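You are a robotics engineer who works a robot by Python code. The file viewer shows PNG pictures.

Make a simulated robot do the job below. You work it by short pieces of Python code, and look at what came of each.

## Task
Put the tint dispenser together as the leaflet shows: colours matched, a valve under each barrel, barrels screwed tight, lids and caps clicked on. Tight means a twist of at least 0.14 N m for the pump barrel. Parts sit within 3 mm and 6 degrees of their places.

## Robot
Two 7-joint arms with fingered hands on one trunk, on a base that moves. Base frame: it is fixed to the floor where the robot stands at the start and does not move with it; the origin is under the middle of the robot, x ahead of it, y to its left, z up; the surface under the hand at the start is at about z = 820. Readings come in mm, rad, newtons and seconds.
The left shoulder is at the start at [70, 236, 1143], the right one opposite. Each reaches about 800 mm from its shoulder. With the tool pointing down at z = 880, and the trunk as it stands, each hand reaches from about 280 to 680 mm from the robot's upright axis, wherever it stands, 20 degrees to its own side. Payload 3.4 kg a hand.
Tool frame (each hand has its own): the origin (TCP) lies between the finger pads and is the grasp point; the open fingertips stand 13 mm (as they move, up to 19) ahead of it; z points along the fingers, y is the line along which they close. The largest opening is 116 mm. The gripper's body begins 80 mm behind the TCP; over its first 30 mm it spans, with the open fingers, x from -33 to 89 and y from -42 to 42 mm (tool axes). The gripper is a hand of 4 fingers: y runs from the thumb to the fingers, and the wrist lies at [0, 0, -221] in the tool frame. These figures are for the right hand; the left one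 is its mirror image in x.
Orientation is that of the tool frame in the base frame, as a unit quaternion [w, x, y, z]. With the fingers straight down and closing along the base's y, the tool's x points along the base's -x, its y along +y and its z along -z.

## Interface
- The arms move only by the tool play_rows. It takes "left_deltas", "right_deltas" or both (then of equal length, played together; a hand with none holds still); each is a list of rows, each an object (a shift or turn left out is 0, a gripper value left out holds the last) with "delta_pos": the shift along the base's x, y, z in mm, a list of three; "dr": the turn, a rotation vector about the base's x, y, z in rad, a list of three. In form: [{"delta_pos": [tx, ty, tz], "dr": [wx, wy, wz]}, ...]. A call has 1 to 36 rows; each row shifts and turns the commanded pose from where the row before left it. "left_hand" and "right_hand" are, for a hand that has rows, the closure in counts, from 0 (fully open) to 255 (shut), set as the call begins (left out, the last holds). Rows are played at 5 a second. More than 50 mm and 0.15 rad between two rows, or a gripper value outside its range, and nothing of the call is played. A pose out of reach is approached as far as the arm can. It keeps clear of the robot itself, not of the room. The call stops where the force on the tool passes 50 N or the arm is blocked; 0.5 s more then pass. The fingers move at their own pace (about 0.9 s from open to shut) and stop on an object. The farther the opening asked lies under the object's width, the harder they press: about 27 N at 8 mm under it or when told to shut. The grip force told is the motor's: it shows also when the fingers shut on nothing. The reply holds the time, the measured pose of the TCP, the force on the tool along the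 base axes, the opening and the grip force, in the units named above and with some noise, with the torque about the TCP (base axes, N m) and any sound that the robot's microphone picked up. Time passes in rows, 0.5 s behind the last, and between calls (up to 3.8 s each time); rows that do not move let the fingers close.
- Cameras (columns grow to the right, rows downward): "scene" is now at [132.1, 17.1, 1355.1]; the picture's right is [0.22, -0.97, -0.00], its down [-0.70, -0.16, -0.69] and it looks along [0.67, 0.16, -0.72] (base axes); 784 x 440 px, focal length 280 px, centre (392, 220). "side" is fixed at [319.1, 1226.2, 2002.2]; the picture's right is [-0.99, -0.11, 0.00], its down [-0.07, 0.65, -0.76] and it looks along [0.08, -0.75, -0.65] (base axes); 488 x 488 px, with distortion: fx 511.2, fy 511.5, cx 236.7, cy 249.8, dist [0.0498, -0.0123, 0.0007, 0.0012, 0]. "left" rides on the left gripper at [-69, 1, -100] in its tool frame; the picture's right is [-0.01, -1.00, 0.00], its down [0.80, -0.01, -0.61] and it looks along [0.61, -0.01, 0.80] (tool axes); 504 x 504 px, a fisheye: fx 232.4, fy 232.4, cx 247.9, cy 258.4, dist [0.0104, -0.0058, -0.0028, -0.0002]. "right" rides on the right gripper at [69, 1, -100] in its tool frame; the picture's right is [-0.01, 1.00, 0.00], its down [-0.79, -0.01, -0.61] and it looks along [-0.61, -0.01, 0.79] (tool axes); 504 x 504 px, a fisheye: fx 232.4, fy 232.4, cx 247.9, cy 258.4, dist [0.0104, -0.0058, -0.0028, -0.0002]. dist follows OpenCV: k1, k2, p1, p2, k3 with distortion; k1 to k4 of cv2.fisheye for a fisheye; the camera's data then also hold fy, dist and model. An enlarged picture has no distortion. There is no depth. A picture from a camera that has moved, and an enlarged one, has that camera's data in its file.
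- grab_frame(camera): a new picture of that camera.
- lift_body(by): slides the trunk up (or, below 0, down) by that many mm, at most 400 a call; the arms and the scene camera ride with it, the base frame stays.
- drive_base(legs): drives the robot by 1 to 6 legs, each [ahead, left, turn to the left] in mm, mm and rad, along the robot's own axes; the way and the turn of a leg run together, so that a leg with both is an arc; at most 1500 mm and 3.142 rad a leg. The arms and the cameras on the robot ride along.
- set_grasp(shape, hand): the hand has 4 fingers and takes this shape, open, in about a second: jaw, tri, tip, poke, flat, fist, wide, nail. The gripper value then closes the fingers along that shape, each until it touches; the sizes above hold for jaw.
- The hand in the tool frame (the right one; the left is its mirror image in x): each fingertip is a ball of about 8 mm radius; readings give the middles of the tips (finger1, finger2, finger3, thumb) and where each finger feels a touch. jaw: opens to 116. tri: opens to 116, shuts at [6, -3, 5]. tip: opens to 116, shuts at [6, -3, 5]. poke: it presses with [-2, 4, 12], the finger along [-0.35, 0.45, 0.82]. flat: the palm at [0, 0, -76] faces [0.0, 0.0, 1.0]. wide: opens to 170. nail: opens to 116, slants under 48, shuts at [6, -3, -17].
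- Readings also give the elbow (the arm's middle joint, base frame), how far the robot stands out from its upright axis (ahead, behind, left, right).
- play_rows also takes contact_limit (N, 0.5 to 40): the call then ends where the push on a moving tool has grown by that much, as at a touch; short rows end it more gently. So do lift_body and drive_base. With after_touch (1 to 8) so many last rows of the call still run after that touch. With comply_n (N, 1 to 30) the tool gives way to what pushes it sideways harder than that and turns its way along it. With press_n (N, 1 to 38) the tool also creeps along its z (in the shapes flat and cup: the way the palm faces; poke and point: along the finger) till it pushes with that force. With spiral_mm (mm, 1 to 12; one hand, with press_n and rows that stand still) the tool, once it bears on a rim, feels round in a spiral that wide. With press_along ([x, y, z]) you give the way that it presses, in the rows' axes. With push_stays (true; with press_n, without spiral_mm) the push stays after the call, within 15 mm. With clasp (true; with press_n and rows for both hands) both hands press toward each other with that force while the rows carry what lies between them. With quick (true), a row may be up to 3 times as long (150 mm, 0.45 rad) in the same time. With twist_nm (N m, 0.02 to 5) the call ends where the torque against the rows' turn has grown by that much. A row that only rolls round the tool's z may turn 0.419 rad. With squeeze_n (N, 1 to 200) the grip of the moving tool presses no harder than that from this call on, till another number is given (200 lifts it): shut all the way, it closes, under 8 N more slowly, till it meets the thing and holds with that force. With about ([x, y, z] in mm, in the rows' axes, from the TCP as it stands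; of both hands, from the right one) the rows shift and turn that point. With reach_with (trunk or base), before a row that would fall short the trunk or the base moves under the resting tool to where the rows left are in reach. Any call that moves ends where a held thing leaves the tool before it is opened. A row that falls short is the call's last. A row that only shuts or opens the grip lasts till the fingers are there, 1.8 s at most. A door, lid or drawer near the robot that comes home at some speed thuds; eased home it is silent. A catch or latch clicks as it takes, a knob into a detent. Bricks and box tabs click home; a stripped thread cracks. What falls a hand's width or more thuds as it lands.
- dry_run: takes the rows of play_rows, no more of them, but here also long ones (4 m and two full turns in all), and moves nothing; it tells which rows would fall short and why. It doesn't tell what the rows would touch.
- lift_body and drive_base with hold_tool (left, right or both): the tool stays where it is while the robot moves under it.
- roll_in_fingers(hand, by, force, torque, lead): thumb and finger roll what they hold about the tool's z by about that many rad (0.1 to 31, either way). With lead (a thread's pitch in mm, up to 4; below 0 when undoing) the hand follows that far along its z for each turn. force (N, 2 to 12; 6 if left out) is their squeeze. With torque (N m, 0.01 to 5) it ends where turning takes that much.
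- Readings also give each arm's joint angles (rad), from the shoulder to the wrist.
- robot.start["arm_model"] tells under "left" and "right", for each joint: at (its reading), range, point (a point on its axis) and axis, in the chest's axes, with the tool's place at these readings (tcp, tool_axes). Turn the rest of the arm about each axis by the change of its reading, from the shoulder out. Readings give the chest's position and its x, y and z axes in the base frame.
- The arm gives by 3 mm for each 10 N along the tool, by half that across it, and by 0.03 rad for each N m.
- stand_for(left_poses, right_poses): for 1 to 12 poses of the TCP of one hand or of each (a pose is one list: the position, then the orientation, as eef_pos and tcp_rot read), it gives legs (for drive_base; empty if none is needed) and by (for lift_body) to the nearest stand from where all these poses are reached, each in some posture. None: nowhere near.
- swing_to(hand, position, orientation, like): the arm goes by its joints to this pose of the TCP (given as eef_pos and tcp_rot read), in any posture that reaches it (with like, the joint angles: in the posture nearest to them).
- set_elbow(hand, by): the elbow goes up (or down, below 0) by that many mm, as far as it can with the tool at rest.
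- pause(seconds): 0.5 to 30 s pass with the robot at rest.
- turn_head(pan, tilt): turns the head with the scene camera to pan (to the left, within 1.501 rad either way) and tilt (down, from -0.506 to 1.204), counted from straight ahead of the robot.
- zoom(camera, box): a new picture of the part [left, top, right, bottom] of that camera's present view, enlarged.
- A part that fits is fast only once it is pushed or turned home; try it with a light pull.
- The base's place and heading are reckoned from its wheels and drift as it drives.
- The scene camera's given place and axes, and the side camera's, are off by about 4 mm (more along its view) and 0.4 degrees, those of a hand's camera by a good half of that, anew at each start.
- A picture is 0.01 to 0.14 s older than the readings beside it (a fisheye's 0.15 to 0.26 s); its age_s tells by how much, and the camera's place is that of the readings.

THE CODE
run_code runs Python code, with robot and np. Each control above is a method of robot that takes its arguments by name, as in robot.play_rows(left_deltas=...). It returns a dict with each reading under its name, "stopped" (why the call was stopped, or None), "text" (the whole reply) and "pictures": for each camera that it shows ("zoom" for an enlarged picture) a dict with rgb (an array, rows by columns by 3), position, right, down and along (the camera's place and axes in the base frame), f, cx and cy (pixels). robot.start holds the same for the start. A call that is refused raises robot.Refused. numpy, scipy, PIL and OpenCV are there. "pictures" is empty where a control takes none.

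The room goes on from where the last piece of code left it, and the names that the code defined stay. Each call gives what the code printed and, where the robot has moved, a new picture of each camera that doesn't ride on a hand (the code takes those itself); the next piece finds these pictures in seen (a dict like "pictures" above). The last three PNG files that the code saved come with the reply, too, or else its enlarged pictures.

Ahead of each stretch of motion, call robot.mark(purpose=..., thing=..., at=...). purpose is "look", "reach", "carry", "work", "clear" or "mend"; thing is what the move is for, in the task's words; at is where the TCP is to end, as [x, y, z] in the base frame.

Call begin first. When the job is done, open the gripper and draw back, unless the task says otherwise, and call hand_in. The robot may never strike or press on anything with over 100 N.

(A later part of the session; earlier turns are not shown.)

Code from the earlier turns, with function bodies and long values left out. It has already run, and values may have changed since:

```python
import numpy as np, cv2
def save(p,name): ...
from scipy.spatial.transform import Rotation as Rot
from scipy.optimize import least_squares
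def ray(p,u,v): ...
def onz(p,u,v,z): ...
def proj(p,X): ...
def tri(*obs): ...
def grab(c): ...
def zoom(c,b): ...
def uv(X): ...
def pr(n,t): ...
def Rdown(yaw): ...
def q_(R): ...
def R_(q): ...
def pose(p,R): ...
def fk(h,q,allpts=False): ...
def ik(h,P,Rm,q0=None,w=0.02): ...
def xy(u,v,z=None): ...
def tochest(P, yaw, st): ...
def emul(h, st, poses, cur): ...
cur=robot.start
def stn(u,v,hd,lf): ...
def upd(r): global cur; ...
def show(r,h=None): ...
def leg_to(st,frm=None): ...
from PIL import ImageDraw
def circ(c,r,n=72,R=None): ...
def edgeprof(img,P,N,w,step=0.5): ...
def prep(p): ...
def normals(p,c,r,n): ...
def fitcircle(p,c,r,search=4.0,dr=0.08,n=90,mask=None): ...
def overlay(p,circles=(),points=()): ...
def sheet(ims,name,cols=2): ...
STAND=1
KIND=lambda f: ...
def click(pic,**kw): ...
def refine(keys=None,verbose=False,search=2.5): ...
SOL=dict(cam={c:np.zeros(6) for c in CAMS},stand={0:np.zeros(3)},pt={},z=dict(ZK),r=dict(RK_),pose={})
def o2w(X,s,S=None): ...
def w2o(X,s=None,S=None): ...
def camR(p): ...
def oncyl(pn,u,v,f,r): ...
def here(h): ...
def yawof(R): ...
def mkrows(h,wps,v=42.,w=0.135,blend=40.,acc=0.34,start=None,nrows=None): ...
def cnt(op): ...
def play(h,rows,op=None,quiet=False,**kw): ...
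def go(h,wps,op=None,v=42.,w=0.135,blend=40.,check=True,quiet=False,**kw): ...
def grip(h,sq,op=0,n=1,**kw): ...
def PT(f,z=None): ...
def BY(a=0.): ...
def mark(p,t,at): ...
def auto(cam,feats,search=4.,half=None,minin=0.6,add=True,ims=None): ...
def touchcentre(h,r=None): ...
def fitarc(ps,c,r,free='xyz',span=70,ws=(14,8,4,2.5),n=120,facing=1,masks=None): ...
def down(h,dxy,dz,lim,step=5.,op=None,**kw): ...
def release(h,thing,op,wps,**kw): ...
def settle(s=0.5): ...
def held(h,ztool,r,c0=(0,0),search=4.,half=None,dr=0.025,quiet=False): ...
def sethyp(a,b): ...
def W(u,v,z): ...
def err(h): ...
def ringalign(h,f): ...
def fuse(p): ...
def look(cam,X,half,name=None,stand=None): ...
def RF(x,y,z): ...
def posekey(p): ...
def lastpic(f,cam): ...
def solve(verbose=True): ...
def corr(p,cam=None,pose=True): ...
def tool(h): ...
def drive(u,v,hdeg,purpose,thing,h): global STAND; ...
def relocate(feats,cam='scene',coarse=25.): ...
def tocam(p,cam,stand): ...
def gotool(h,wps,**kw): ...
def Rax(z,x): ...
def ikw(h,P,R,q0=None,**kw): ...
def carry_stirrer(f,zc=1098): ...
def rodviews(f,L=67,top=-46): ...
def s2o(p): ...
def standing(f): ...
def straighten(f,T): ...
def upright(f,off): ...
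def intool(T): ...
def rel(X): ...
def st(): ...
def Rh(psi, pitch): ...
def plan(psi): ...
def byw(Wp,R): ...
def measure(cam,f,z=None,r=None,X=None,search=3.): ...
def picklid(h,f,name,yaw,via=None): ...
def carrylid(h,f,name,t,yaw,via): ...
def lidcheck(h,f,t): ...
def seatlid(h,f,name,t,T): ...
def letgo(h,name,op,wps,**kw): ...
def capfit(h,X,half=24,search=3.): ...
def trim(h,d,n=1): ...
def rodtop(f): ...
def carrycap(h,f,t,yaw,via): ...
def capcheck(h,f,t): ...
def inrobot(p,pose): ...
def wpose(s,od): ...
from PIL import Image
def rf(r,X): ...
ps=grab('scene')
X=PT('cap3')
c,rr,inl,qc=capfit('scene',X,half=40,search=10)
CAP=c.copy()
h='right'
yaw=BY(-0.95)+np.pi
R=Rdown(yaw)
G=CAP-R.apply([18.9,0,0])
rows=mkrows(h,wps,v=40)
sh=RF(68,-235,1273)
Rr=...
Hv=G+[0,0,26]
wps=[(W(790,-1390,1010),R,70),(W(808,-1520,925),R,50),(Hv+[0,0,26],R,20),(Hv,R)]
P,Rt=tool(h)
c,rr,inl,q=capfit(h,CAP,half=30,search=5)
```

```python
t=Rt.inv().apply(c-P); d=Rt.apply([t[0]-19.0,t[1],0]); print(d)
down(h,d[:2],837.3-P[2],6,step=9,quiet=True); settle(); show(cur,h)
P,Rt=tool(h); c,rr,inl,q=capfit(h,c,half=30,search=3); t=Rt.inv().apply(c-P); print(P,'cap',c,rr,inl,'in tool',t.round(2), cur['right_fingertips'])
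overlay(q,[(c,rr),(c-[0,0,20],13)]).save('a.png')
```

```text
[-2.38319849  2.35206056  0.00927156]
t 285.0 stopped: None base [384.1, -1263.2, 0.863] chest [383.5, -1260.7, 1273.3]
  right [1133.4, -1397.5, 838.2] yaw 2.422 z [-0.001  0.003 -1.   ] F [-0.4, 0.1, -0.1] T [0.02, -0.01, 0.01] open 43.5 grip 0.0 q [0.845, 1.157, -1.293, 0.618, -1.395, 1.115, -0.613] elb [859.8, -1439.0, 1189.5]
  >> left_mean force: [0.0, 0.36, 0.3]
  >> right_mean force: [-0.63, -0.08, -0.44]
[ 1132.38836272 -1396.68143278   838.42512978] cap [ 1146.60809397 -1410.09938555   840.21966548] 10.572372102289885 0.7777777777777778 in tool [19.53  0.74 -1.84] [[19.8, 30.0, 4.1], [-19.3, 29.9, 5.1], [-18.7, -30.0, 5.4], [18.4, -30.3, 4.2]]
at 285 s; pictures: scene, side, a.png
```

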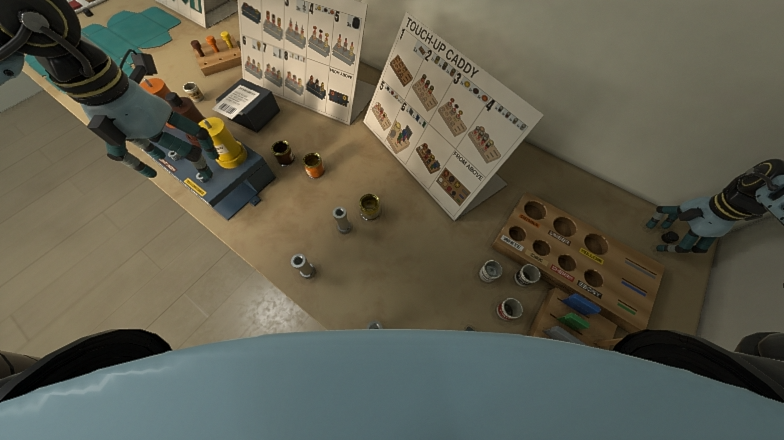

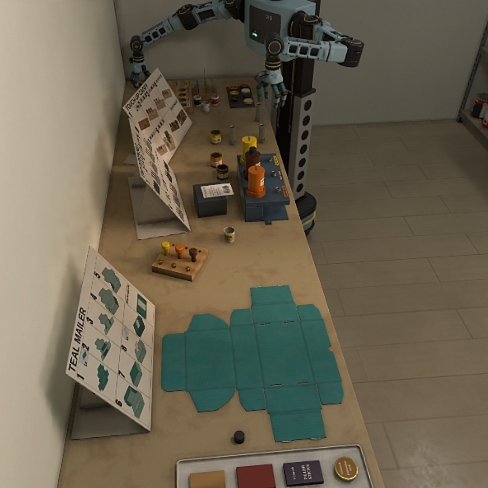

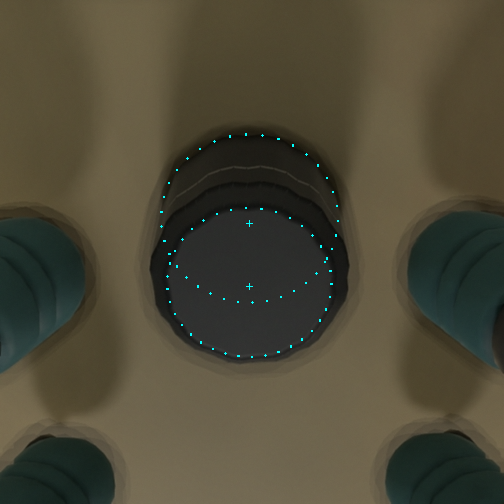

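```python
grip(h,14); settle(); show(cur,h); print(cur['right_fingertips'])
P,Rt=tool(h); c,rr,inl,q=capfit(h,c,half=30,search=3); t=Rt.inv().apply(c-P); print(P,'cap',c,rr,inl,'in tool',t.round(2))
overlay(q,[(c,rr),(c-[0,0,20],13)]).save('a.png')
```

```text
t 286.6 stopped: None base [384.1, -1263.2, 0.863] chest [383.5, -1260.7, 1273.3]
  right [1133.5, -1397.6, 838.3] yaw 2.422 z [-0.001  0.003 -1.   ] F [0.0, -0.1, -0.8] T [0.0, 0.0, 0.01] open 16.4 grip 2.5 q [0.845, 1.157, -1.293, 0.618, -1.395, 1.115, -0.613] elb [859.8, -1439.0, 1189.5]
  >> left_mean force: [0.04, 0.04, 0.1]
  >> right_mean force: [0.08, 0.06, 0.15]
  >> right joints allow a turn about the tool's z of: [3.491, -2.269]
t 287.1 stopped: None base [384.1, -1263.2, 0.863] chest [383.5, -1260.7, 1273.3]
  right [1133.4, -1397.5, 838.4] yaw 2.422 z [-0.001  0.003 -1.   ] F [-0.1, 0.1, 0.5] T [0.01, -0.02, 0.02] open 11.8 grip 10.3 q [0.845, 1.157, -1.293, 0.618, -1.395, 1.115, -0.613] elb [859.8, -1439.0, 1189.5]
  >> left_mean force: [0.0, 0.31, -0.07]
  >> right_mean force: [0.04, 0.36, 0.02]
  >> right_touch: [[18.8, 14.0, 5.5], -, -, [20.0, -11.4, 5.0]]
[[18.7, 21.4, 5.7], [-18.6, 6.0, 4.9], [-18.6, -5.1, 5.3], [18.1, -17.6, 4.4]]
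[ 1132.40166819 -1396.69373064   838.61239709] cap [ 1146.12115777 -1410.81660373   840.21966548] 10.586087345647119 0.7555555555555555 in tool [19.62  1.6  -1.65]
at 287 s; pictures: scene, side, a.png
```

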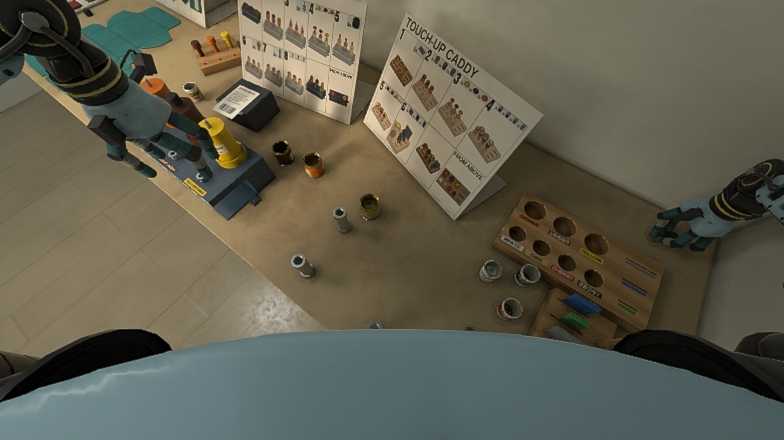

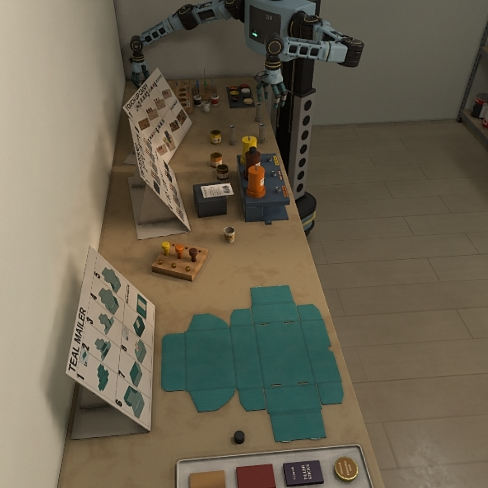

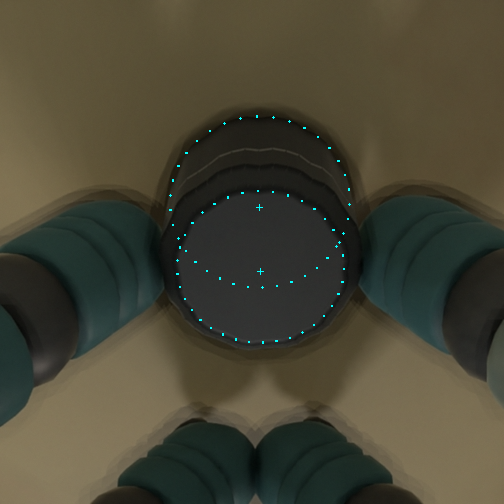

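```python
TC=t.copy()
P,_=here(h)
mark('carry','cap',RF(398,-300,1129))
wps=[(P+[0,0,62],R,30),(W(806,-1510,935),R,50),(W(785,-1390,1015),R,70),(RF(398,-300,1129),R)]
go(h,wps,v=40,quiet=True); show(cur,h)
P,Rt=tool(h); c,rr,inl,q=capfit(h,P+Rt.apply(TC),half=30,search=3); print('in tool',Rt.inv().apply(c-P).round(2),rr,inl)
overlay(q,[(c,rr),(c-[0,0,20],13)]).save('a.png')
```

```text
t 291.7 stopped: None base [384.1, -1263.2, 0.863] chest [383.6, -1258.4, 1274.6]
  right [870.7, -1157.8, 1128.5] yaw 2.414 z [ 0.001 -0.003 -1.   ] F [-0.2, 0.0, -0.6] T [-0.03, -0.01, -0.01] open 13.1 grip 13.6 q [1.403, 1.297, -1.136, 2.093, -1.475, 1.829, 0.815] elb [867.5, -1454.8, 1268.8]
  >> right_touch: [[18.9, 14.1, 4.7], -, -, [19.0, -10.8, 4.2]]
  >> right joints allow a turn about the tool's z of: [2.094, -3.84]
in tool [20.2   2.34 -1.65] 10.962137672556612 0.5444444444444444
at 292 s; pictures: scene, side, a.png
```

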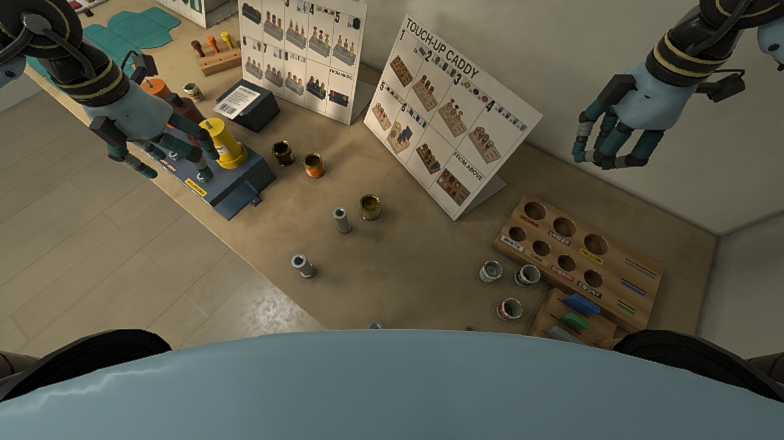

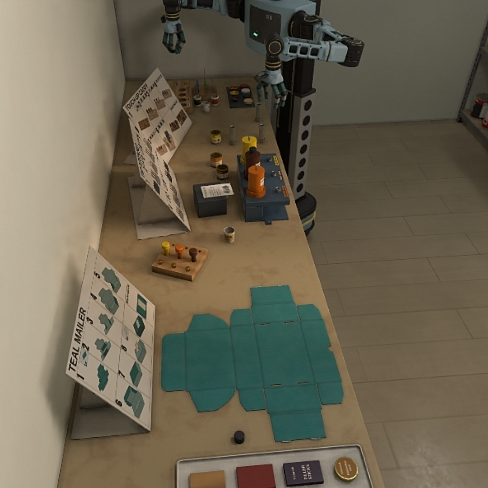

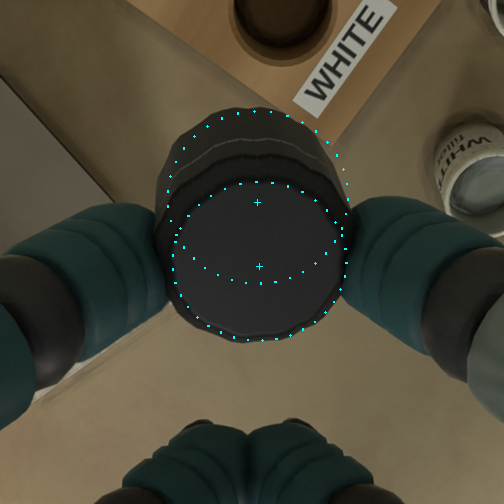

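```python
P,Rt=tool(h); X=P+Rt.apply(TC+[0,0,8])
q=corr(look(h,X,22)); qs=corr(look('scene',X,30)); qd=s2o(corr(look('side',o2w(X,STAND),40)))
def gam(p,g=0.55,s=2):
    a=(255*(p['rgb']/255.)**g).astype(np.uint8); return Image.fromarray(a).resize((a.shape[1]*s,a.shape[0]*s),Image.LANCZOS)
gam(q).save('a.png'); gam(qs).save('b.png'); gam(qd).save('c.png'); print(cur['right_fingertips'],cur['right_touch'])
```

```text
[[19.4, 18.3, 3.7], [-18.2, 5.3, 4.5], [-19.0, -4.7, 3.6], [17.9, -16.3, 3.8]] [[18.9, 14.1, 4.7], None, None, [19.0, -10.8, 4.2]]
at 292 s; pictures: a.png, b.png, c.png
```

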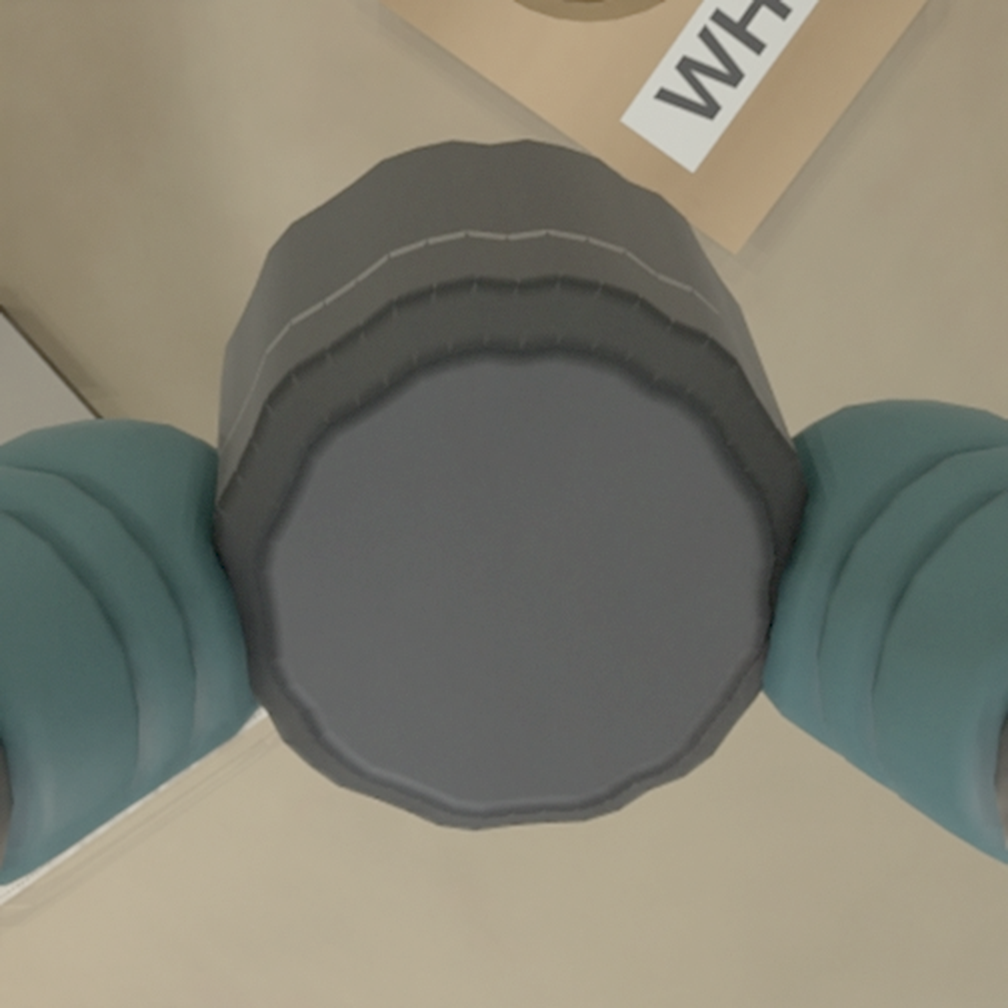

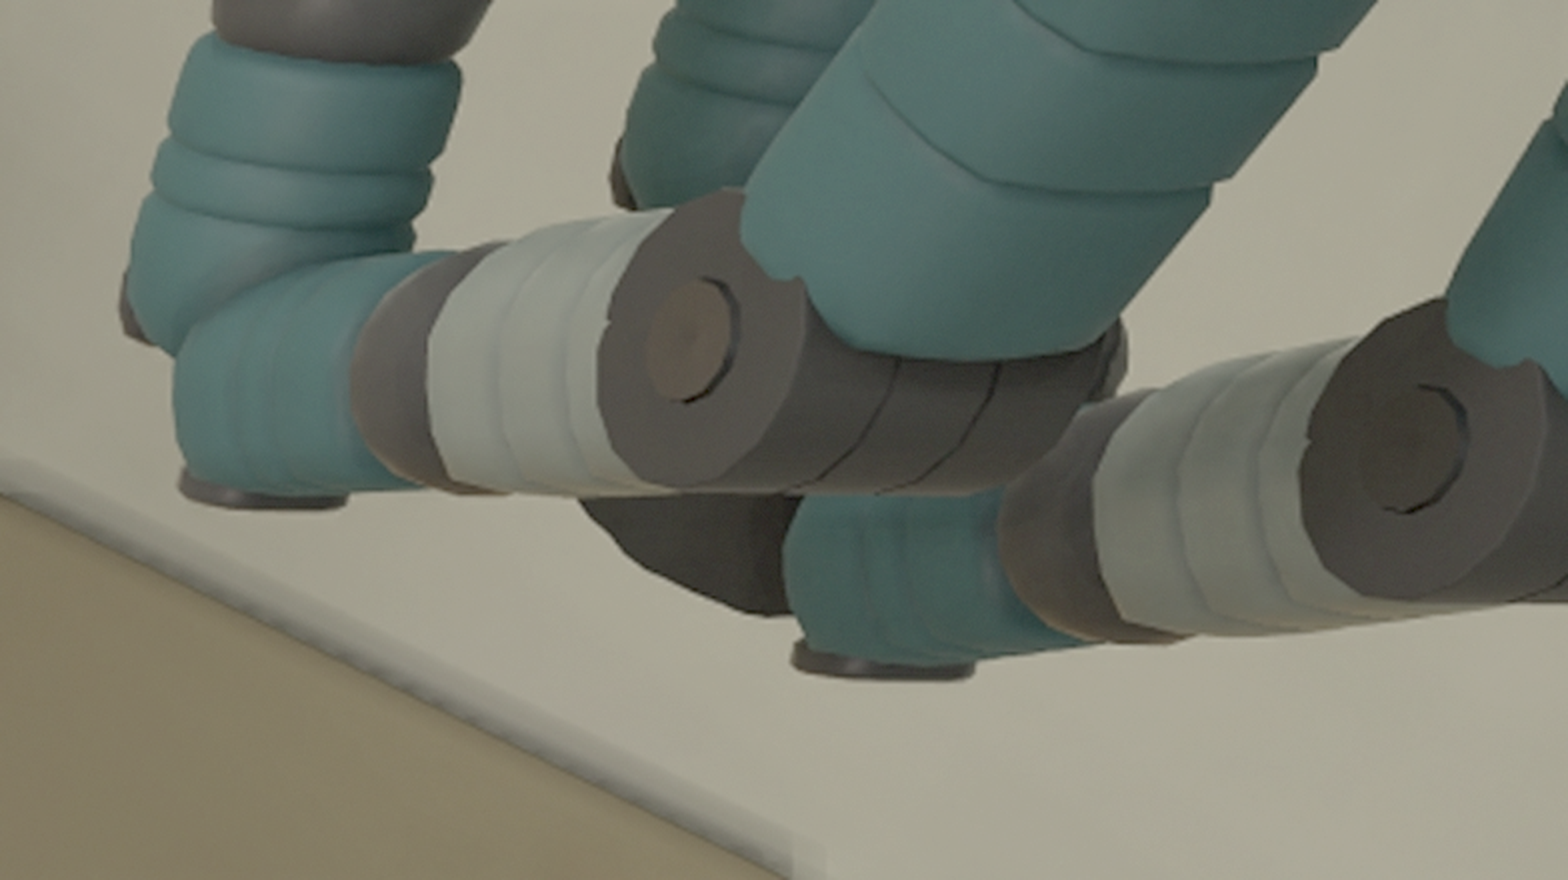

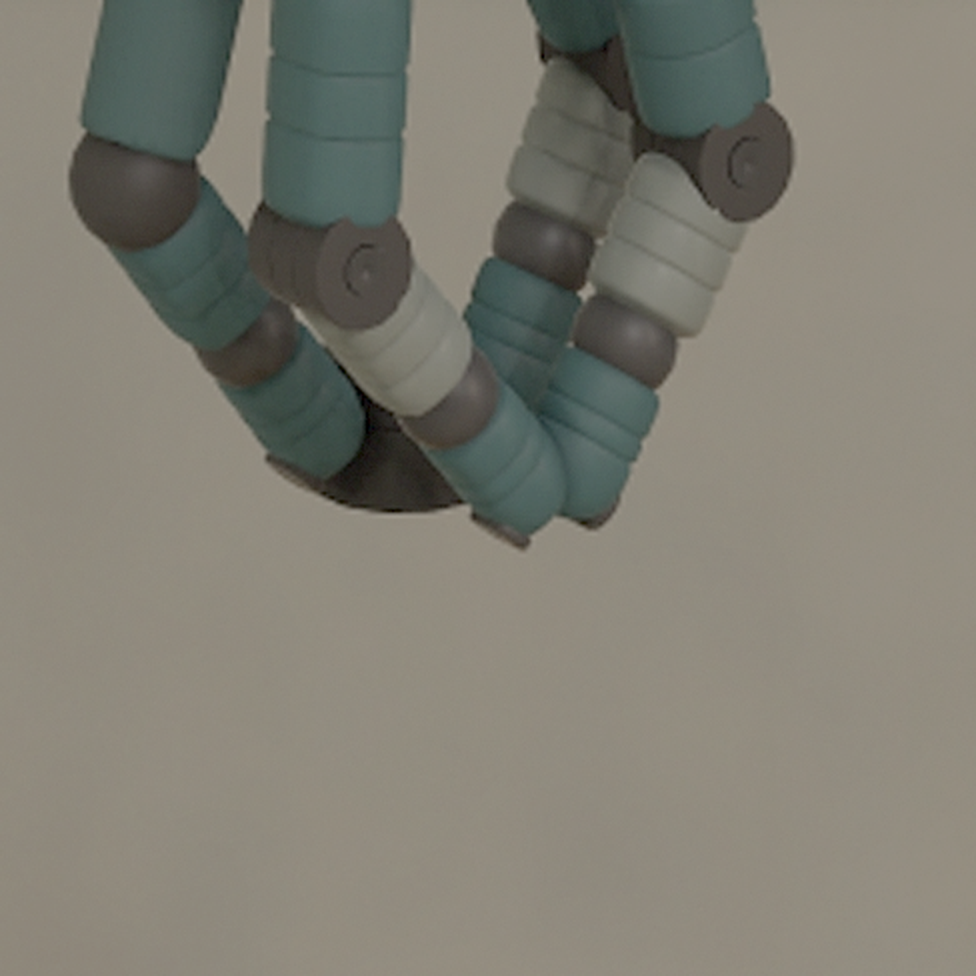

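```python
from scipy.ndimage import map_coordinates, gaussian_filter
def ring3(c,ax,r,d,ang,ref):
    e1=ref-ax*(ref@ax); e1/=np.linalg.norm(e1); e2=np.cross(ax,e1)
    return c+ax*d+r*(np.cos(ang)[:,None]*e1+np.sin(ang)[:,None]*e2)
def fit3(qs,c,ax,rings,ws=(16,10,6,4),free=(1,1,1,1,1),g=0.6,pri=(3,3,3,0.3,0.3)):
    """body of revolution; ax points down from the top centre c; rings: (r,depth,from deg,to deg[,pic]) counted from the side facing the camera"""
    c=np.array(c,float); ax=np.array(ax,float); x=np.zeros(5); fr=np.array(free,bool)
    b1=np.cross(ax,[0,1,0]); b1/=np.linalg.norm(b1); b2=np.cross(ax,b1)
    imgs=[gaussian_filter((q['rgb']/255.)**g,(1.2,1.2,0)) for q in qs]
    def model(x):
        a=ax+x[3]*b1+x[4]*b2; a/=np.linalg.norm(a); out=[]
        for rg in rings:
            r,d,a0,a1=rg[:4]; k=rg[4] if len(rg)>4 else 0; q=qs[k]; ang=np.radians(np.arange(a0,a1+.1,3.)); ref=q['position']-c
            Pp=proj(q,ring3(c+x[:3],a,r,d,ang,ref)); T=proj(q,ring3(c+x[:3],a,r,d,ang+0.01,ref))-Pp; T/=np.linalg.norm(T,axis=1)[:,None]
            out.append((k,Pp,np.c_[T[:,1],-T[:,0]]))
        return out,a
    for w in ws:
        M,_=model(x); tg=[]
        for k,Pp,N in M:
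            s=np.arange(-w,w+.01,0.5); S=Pp[:,None]+s[None,:,None]*N[:,None]
            pr=np.stack([map_coordinates(imgs[k][...,j],[S[...,1],S[...,0]],order=1,mode='nearest') for j in range(3)],-1)
            gr=np.linalg.norm(np.gradient(pr,axis=1),axis=-1); i=(gr*np.exp(-(s/(1.5*w))**2)).argmax(1)
            tg.append((Pp+s[i][:,None]*N,N,(gr.max(1)>0.002)&(i>0)&(i<len(s)-1)))
        def res(y):
            z=x.copy(); z[fr]=y; M,_=model(z)
            return np.r_[np.concatenate([(((Pp-T)*N).sum(1)*ok) for (k,Pp,_),(T,N,ok) in zip(M,tg)]),z/np.array(pri)]
        s_=least_squares(res,x[fr],loss='soft_l1',f_scale=1.0); x[fr]=s_.x
    M,a=model(x); ims=[Image.fromarray((255*(q['rgb']/255.)**g).astype(np.uint8)) for q in qs]
    for k,Pp,N in M:
        dd=ImageDraw.Draw(ims[k])
        for u,v in Pp[::2]: dd.ellipse([u-.7,v-.7,u+.7,v+.7],fill=(0,255,255))
    return c+x[:3],a,float(np.median(np.abs(s_.fun))),ims
CAPR=[(10.6,0,0,357),(12.8,19.7,-70,70)]
c3,a3,e,ims=fit3([q],P+Rt.apply([20,1.8,-2.5]),Rt.apply([0,-0.05,1]),CAPR)
print(Rt.inv().apply(c3-P).round(2),Rt.inv().apply(a3).round(3),e, 'mouth',Rt.inv().apply(c3+19.7*a3-P).round(2))
ims[0].resize((1008,1008)).save('a.png')
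```

```text
[22.29  2.28 -6.25] [ 0.008 -0.066  0.998] 1.292070155881205 mouth [22.45  0.98 13.41]
at 292 s; pictures: a.png
```

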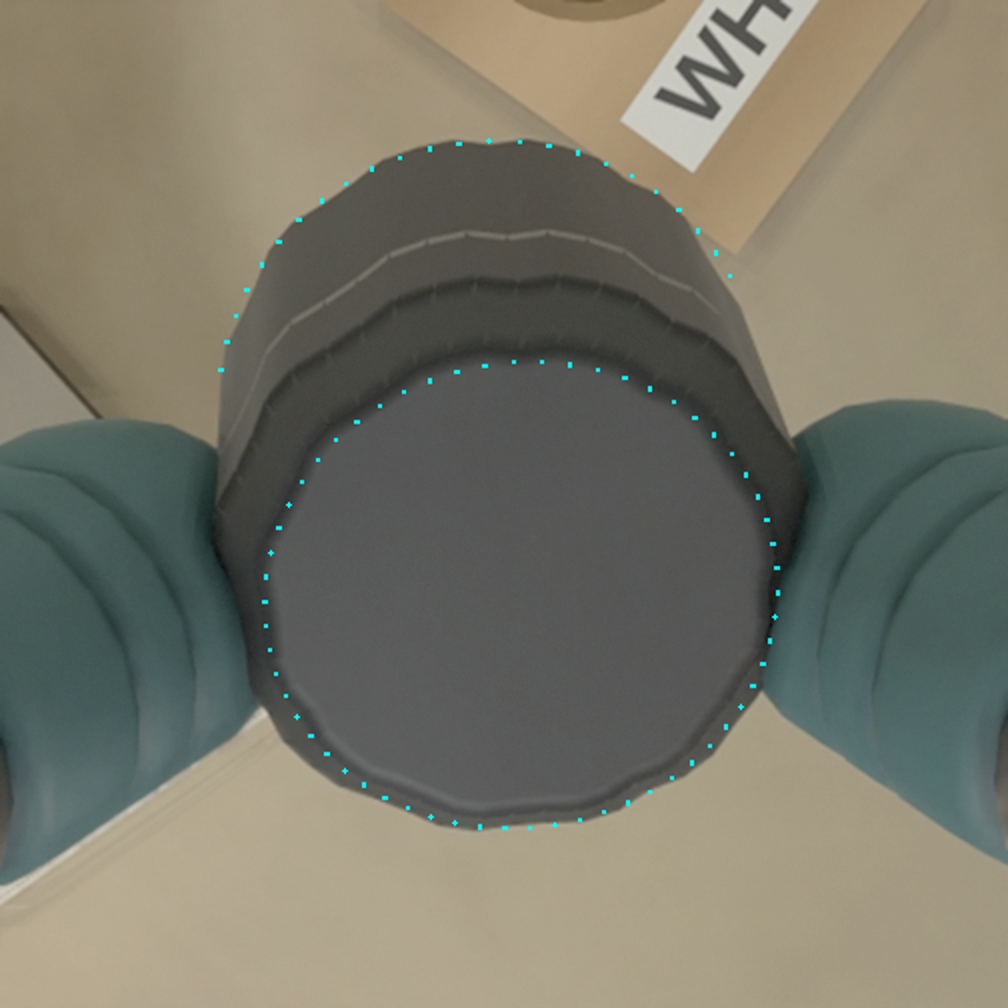

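```python
for rt in (10.3,10.6):
  for rb in (12.6,13.0):
    rings=[(rt,0,-140,140),(rb,19.7,-65,65)]
    c3,a3,e,ims=fit3([q],P+Rt.apply([20,1.8,-2.5]),Rt.apply([0.02,-0.05,1]),rings,ws=(8,5,4),pri=(3,3,0.1,0.3,0.3))
    print(rt,rb,Rt.inv().apply(c3-P).round(2),Rt.inv().apply(a3).round(3),round(e,2), 'mouth',Rt.inv().apply(c3+19.7*a3-P).round(2))
rings=[(10.5,0,-140,140),(12.8,19.7,-65,65)]
c3,a3,e,ims=fit3([q],P+Rt.apply([20,1.8,-2.5]),Rt.apply([0.02,-0.05,1]),rings,ws=(8,5,4),pri=(3,3,0.1,0.3,0.3))
def ov3(q,c,a,rings,g=0.6):
    im=Image.fromarray((255*(q['rgb']/255.)**g).astype(np.uint8)); dd=ImageDraw.Draw(im)
    for r,d in rings:
        for u,v in proj(q,ring3(c,a,r,d,np.radians(np.arange(0,360,8.)),q['position']-c)): dd.ellipse([u-.7,v-.7,u+.7,v+.7],fill=(0,255,255))
    return im
ov3(q,c3,a3,[(10.5,0),(12.8,2.5),(12.8,19.7)]).resize((1008,1008)).save('a.png')
sheet([ov3(qs,c3,a3,[(12.8,19.7)]),ov3(qd,c3,a3,[(12.8,19.7)])],'b.png')
```

```text
10.3 12.6 [21.91  2.02 -4.35] [ 0.013 -0.06   0.998] 0.94 mouth [22.17  0.83 15.31]
10.3 13.0 [21.7   2.02 -3.93] [-0.01  -0.057  0.998] 0.88 mouth [21.51  0.89 15.73]
10.6 12.6 [20.95  2.05 -2.46] [ 0.039 -0.064  0.997] 0.9 mouth [21.72  0.78 17.18]
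10.6 13.0 [20.81  2.06 -2.27] [ 0.015 -0.061  0.998] 0.93 mouth [21.11  0.86 17.39]
at 292 s; pictures: a.png, b.png
```

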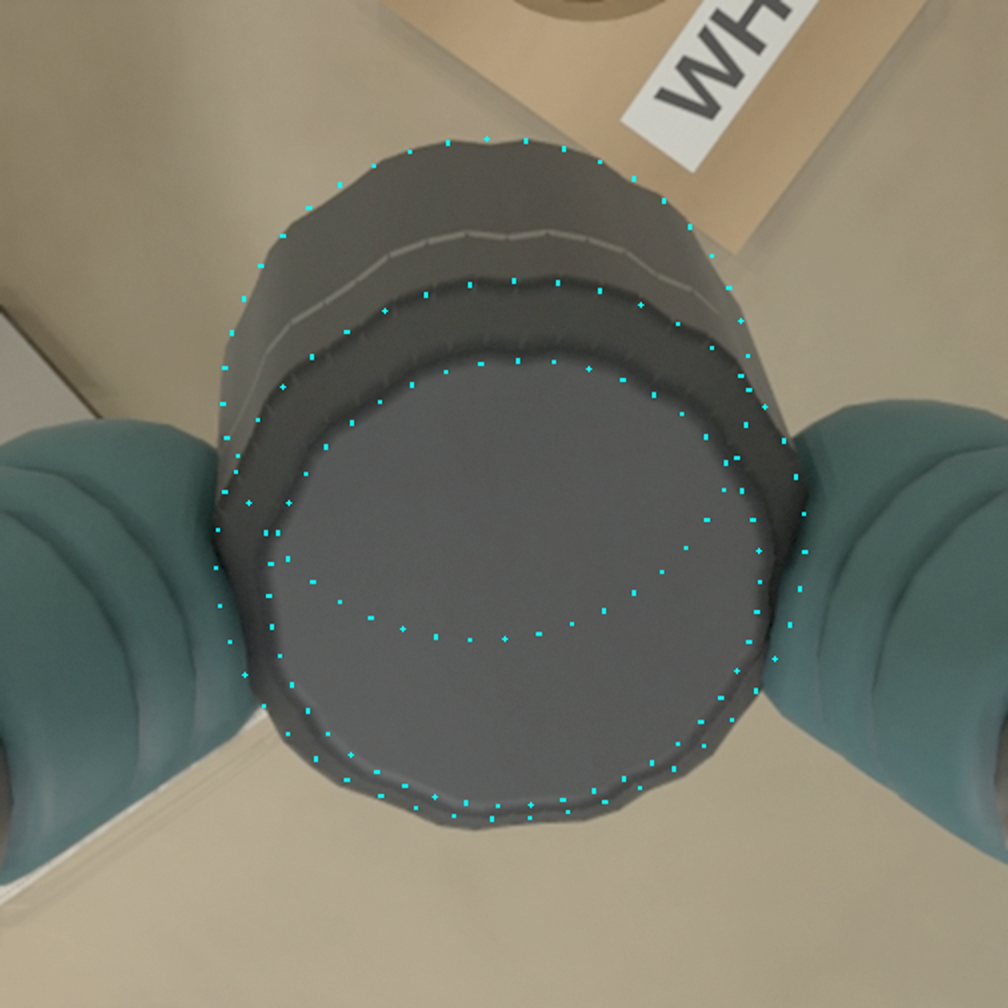

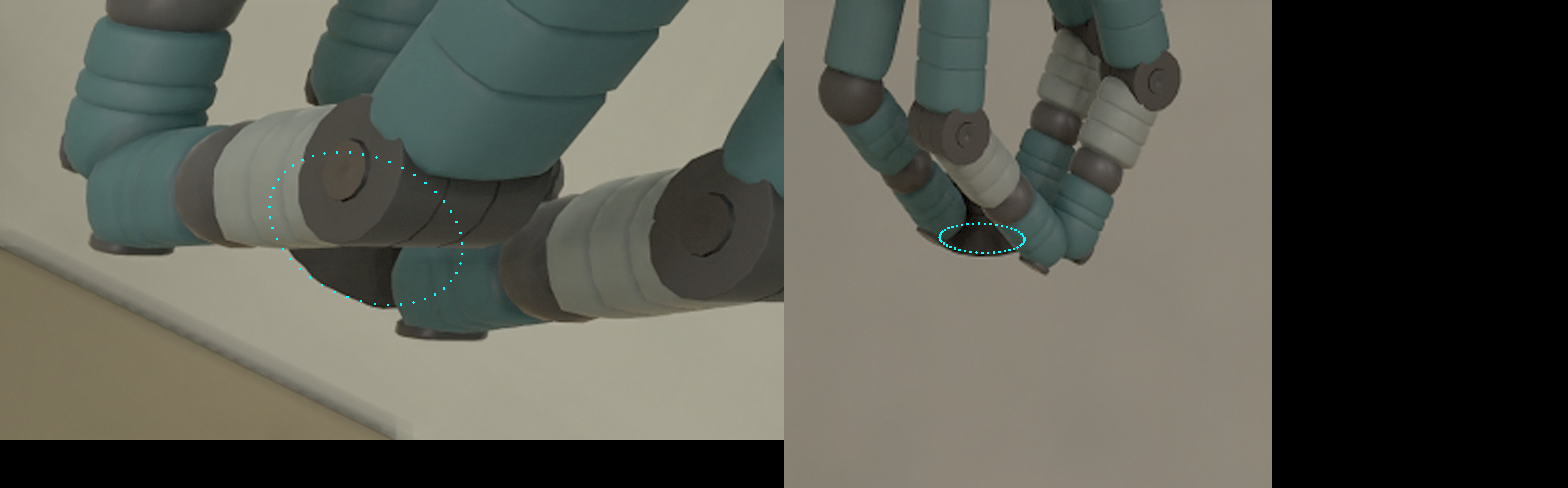

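```python
drive(-30,-400,-10,'carry','cap','right')
show(cur,h)
relocate(['ltO','ltY','bar1','bar2','spO','spB'])
ims=auto('scene',['ltO','ltY','spO','spB','spY','bar1','bar2'],minin=0.55)
solve(False); print({s:(SOL['stand'][s]*[1,1,57.3]).round(2).tolist() for s in SOL['stand']})
c,qq,rr=rodtop('ltY'); RT={'ltY':c}
sheet(ims+[overlay(qq,[(c,rr)])],'a.png',3)
```

```text
leg [ 7.11830e+01  9.35128e+02 -8.10000e-01] aim [ 4.40450e+01 -4.16546e+02  5.30000e-02] got [37.7, -415.1, 0.047] None
t 297.5 stopped: None base [37.7, -415.1, 0.047] chest [41.9, -418.3, 1274.9]
  right [451.6, -700.8, 1128.5] yaw 1.605 z [ 0.001 -0.001 -1.   ] F [0.2, 0.5, -0.4] T [-0.01, 0.01, 0.01] open 12.9 grip 14.2 q [1.403, 1.295, -1.136, 2.091, -1.475, 1.829, 0.815] elb [236.0, -901.2, 1268.8]
  >> left_mean force: [0.23, 0.28, -0.06]
  >> right_mean force: [0.21, -0.15, -0.04]
  >> right_touch: [[20.2, 14.2, 5.0], -, -, [19.0, -12.1, 4.0]]
coarse ltO [-3.4  3.   0. ] 28.9 0.98
coarse ltY [-5.1  2.8  0. ] 28.9 0.93
coarse bar1 [-7.8  2.6  0. ] 14.8 0.96
coarse bar2 [-7.5  1.5  0. ] 14.8 0.94
coarse spO [-3.3  3.4  0. ] 10.5 0.92
coarse spB [-4.1  3.3  0. ] 10.5 0.94
stand [ 9.59767697 12.7170986  -9.49200244] [-0.1  0.2 -0.   0.3 -0.  -0.1 -0.  -0.1  0.1 -0.2  0.1 -0.1  0.1]
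scene ltO shift [-0.1  0. ] r 28.96 rms 0.31 inl 0.99
scene ltY shift [-0.   0.2] r 28.91 rms 0.36 inl 0.94
scene spO shift [-0.  -0.2] r 10.54 rms 0.44 inl 0.90
scene spB shift [ 0.  -0.2] r 10.53 rms 0.36 inl 0.91
scene spY shift [ 0.  -0.2] r 10.52 rms 0.37 inl 0.93
scene bar1 shift [-0.1 -0.2] r 14.84 rms 0.95 inl 0.59
scene bar2 shift [-0.1 -0.1] r 14.84 rms 0.89 inl 0.66
{0: [0.0, 0.0, 0.0], 1: [-3.88, 5.12, -0.56], 2: [-2.89, 3.46, 0.14], 3: [-3.06, 8.02, -1.16], 4: [-17.45, 9.62, -1.59], 5: [9.57, 12.9, -1.09]}
rod top ltY [ 0.2 -0.6  0. ] 2.1 0.69
at 297 s; pictures: scene, side
```

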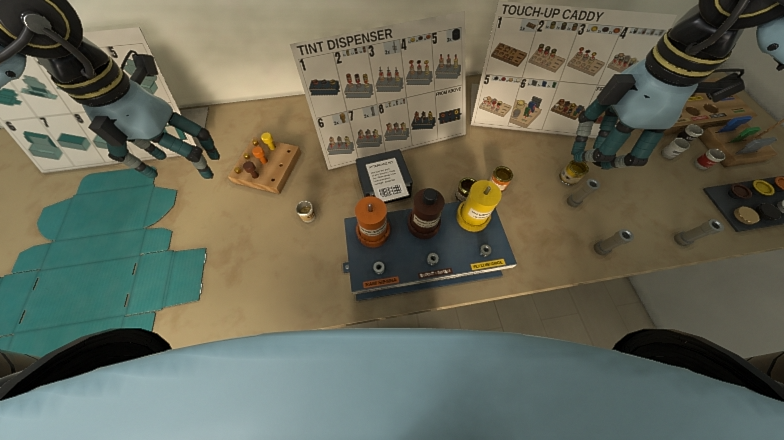

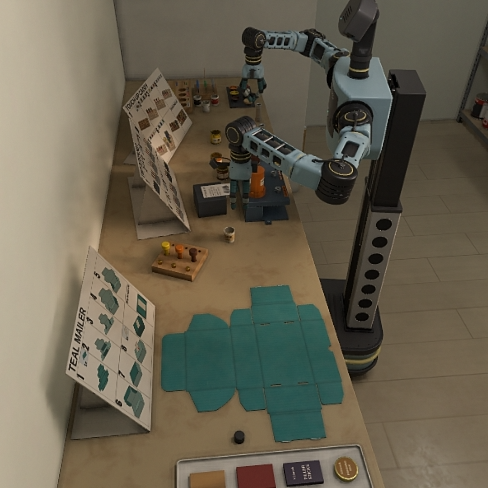

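```python
def capaxis(h,t0,a0):
    P,Rt=tool(h); q=corr(look(h,P+Rt.apply(np.array(t0)+[0,0,8]),40))
    c3,a3,e,ims=fit3([q],P+Rt.apply(t0),Rt.apply(a0),[(10.6,0,-140,140),(12.85,19.7,-65,65)],ws=(6,4,3),pri=(3,3,0.05,0.3,0.3))
    t=Rt.inv().apply(c3-P); a=Rt.inv().apply(a3); print('cap',t.round(2),a.round(3),round(e,2),'mouth',(t+19.7*a).round(2),'axis in room',a3.round(3))
    return t,a,c3,a3,q
def upright(R,a):  # turn R the least so that the tool vector a points straight down
    v=R.apply(a); k=np.cross(v,[0,0,-1]); return Rot.from_rotvec(k)*R
t,a,c3,a3,q=capaxis(h,[20.8,2,-2.4],[0.02,-0.06,0.998])
R=upright(Rdown(1.6),a); g=RT['ltY'].copy(); g[2]=1029+5+20; g-=R.apply(t)
mark('carry','cap',g-[0,0,18])
gotool(h,[(g+[0,0,30],R,25),(g,R)],v=36,quiet=True); settle(); show(cur,h)
t,a,c3,a3,q=capaxis(h,t,a); L=PT('ltY'); cl,rl,rms,il=fitarc([q],L,29.0,free='xy',ws=(8,4,2.5),span=75)
mouth=c3+19.7*a3; d=mouth-(cl-L)-RT['ltY']; print('lid seen - model',(cl-L).round(1),round(il,2),'mouth - rod',d.round(1))
qs=corr(look('scene',RT['ltY']+[0,0,10],30)); qd=s2o(corr(look('side',o2w(RT['ltY']+[0,0,10],STAND),40)))
im=ov3(q,c3,a3,[(10.6,0),(12.85,19.7)]); 
sheet([im,overlay(q,[(cl,29)]),ov3(qs,c3-(cl-L),a3,[(10.6,0),(12.85,19.7)]),ov3(qd,c3-(cl-L),a3,[(10.6,0),(12.85,19.7)])],'a.png')
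```

```text
cap [21.17  1.56 -2.4 ] [ 0.013 -0.057  0.998] 0.49 mouth [21.42  0.43 17.26] axis in room [ 0.059 -0.012 -0.998]
t 300.5 stopped: None base [37.7, -415.1, 0.047] chest [42.1, -417.3, 1274.2]
  right [448.3, -554.6, 1051.6] yaw 1.604 z [-0.06   0.01  -0.998] F [0.1, -0.1, 0.3] T [0.04, 0.01, -0.03] open 12.8 grip 14.2 q [1.297, 0.852, -1.274, 2.046, -1.632, 1.74, 1.185] elb [323.6, -827.2, 1230.2]
  >> left_mean force: [0.35, 0.26, 0.01]
  >> right_mean force: [-0.16, -0.14, 0.17]
  >> right_touch: [[19.5, 12.6, 4.7], -, -, [18.8, -11.4, 4.5]]
cap [21.26  1.39 -2.41] [ 0.014 -0.056  0.998] 0.45 mouth [21.55  0.29 17.26] axis in room [-0.003 -0.003 -1.   ]
lid seen - model [0.1 0.9 0. ] 0.93 mouth - rod [-0.1  0.2  5.1]
at 301 s; pictures: scene, side, a.png
```

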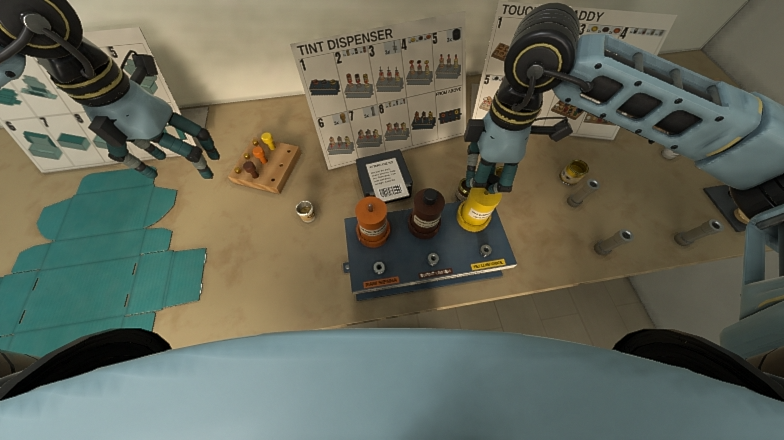

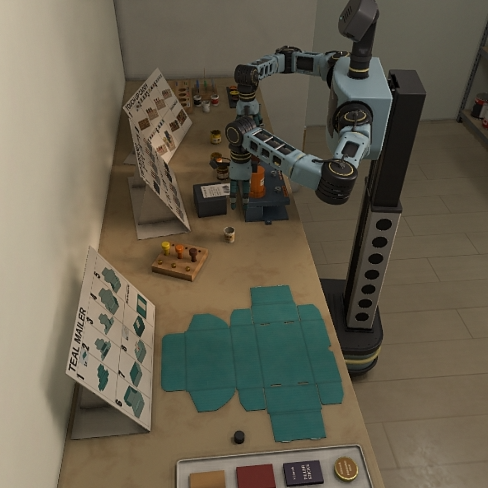

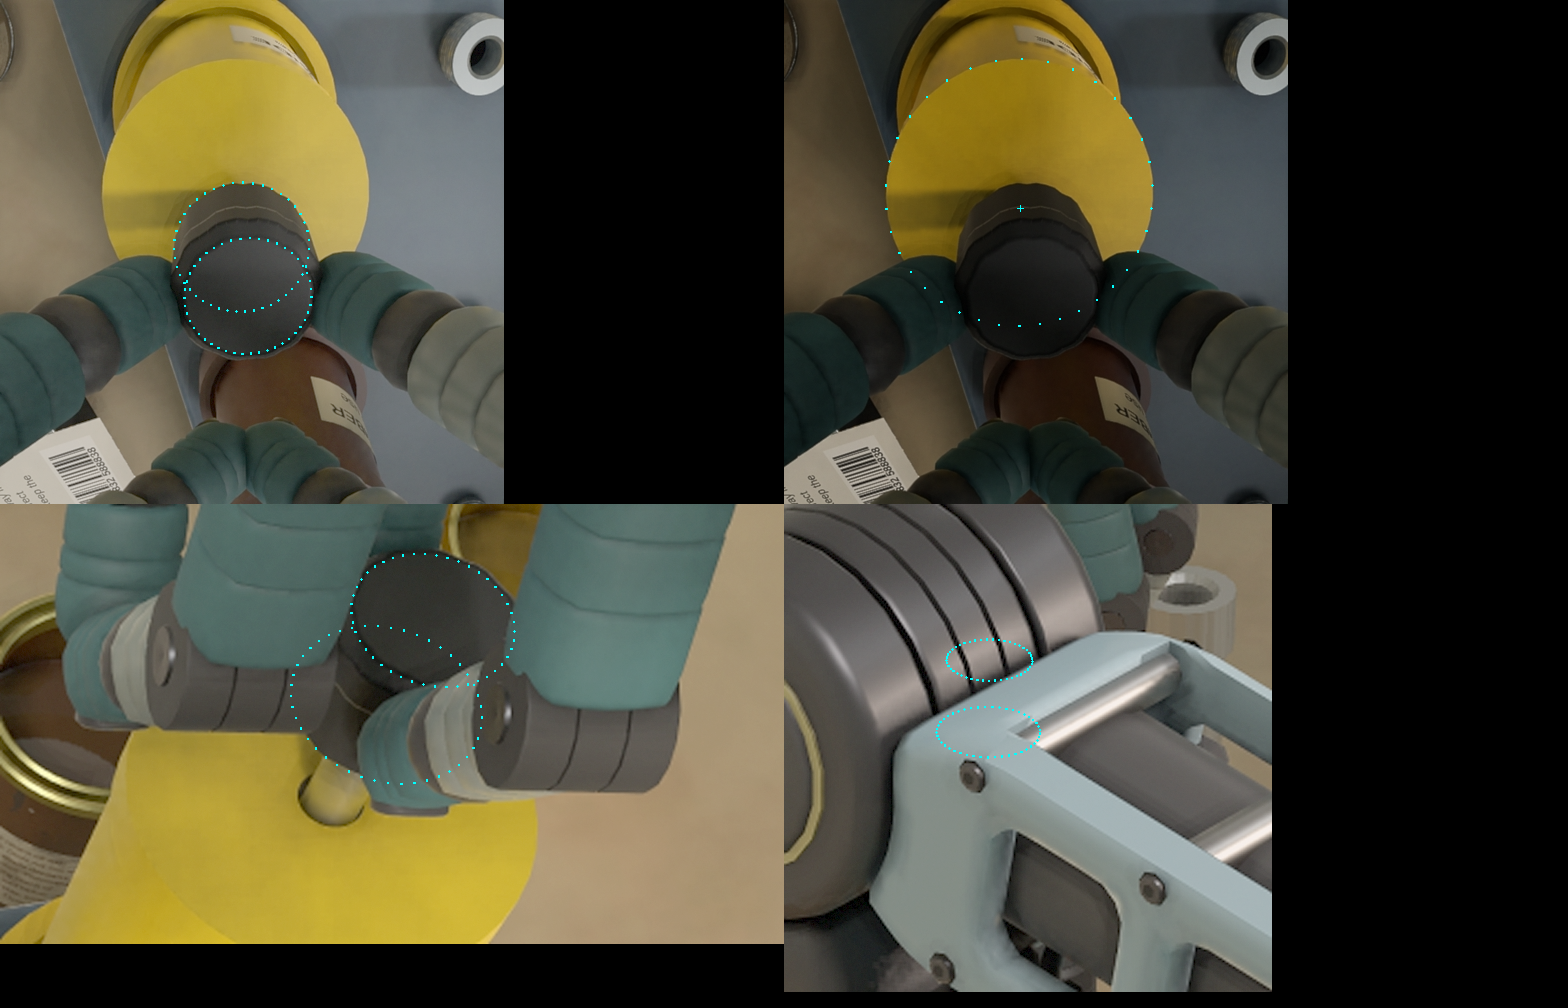

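```python
mark('work','cap',here(h)[0]-[0,0,17])
down(h,-d[:2],-24,3,step=4)
P,Rt=tool(h); print(P, 'cap top z',(P+Rt.apply(t))[2])
```

```text
t 302.4 stopped: stopped in row 6 (right hand): the force on the tool changed by as much as was asked; the commanded pose now lies on the row's line, as far along as the tool got base [37.7, -415.1, 0.047] chest [42.2, -417.3, 1274.1]
  right [448.8, -555.5, 1033.6] yaw 1.604 z [-0.061  0.009 -0.998] F [-1.2, -0.1, 0.7] T [0.01, -0.04, 0.02] open 12.9 grip 14.1 q [1.265, 0.857, -1.295, 2.044, -1.67, 1.71, 1.176] elb [323.3, -828.8, 1222.6]
  >> right_touch: [[20.1, 13.0, 3.6], -, -, [19.6, -11.6, 4.0]]
  >> right joints allow a turn about the tool's z of: [1.745, -4.189]
  >> heard: snap
  >> stopped in row 6 (right hand): the force on the tool changed by as much as was asked; the commanded pose now lies on the row's line, as far along as the tool got
[ 449.17624195 -554.99114733 1033.6530346 ] cap top z 1035.9330195179355
at 302 s; pictures: scene, side
```

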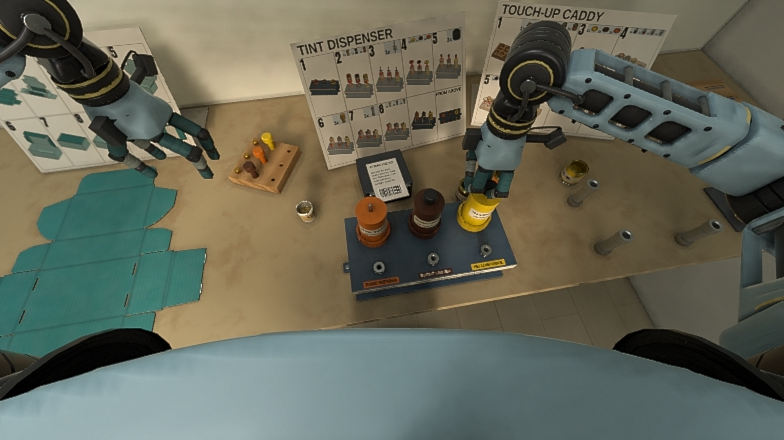

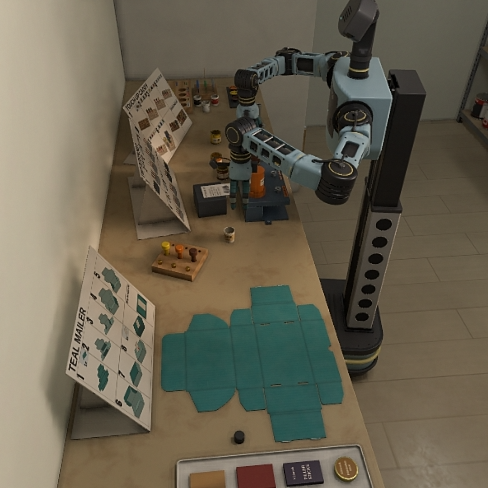

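```python
P,R0=here(h)
letgo(h,'cap',44,[(P+[0,0,3],R0,0),(P+[0,0,60],R0,30),(RF(335,-390,1130),Rdown(1.6))],v=38); settle(); show(cur,h)
ims=[]
for f in ['ltY','ltB']:
    X=PT(f,1037.); c,rr,inl,q=capfit('scene',X,half=36); print(f,(c-X).round(1),rr,inl)
    qd=s2o(corr(look('side',o2w(X,STAND),40)))
    ims+=[overlay(q,[(c,rr),(c-[0,0,20],13),(PT(f),29)]),overlay(qd,[(X,10.6),(X-[0,0,20],13),(PT(f),29)])]
sheet(ims,'a.png')
c,qq,rr=rodtop('ltO'); RTW=o2w(c,STAND)
qd=corr(look('side',xy(492,497,835),50)); 
c1,rr,rms,inl=fitcircle(qd,xy(492,497,840.2),10.7,search=25,dr=0.0); print(uv(c1),rr,inl); overlay(qd,[(c1,rr),(c1-[0,0,20],13)]).save('b.png')
```

```text
t 307.3 stopped: None base [37.7, -415.1, 0.047] chest [41.7, -417.7, 1274.5]
  right [391.9, -789.1, 1130.3] yaw 1.596 z [-0.001  0.001 -1.   ] F [-0.3, 0.1, 0.7] T [-0.01, 0.01, 0.0] open 44.0 grip 0.0 q [1.295, 1.726, -1.042, 2.208, -1.381, 1.749, 0.536] elb [121.3, -922.7, 1293.6]
  >> left_mean force: [0.3, 0.16, -0.43]
  >> right_mean force: [0.0, 0.19, 0.15]
ltY [-0.6 -0.   0. ] 11.179998902734434 0.7777777777777778
ltB [0.6 1.3 0. ] 10.989567258709506 0.5444444444444444
rod top ltO [0.1 0.2 0. ] 2.1 0.94
[483.8 489.3 840.2] 11.053239534903897 0.5555555555555556
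at 307 s; pictures: scene, side, a.png, b.png
```

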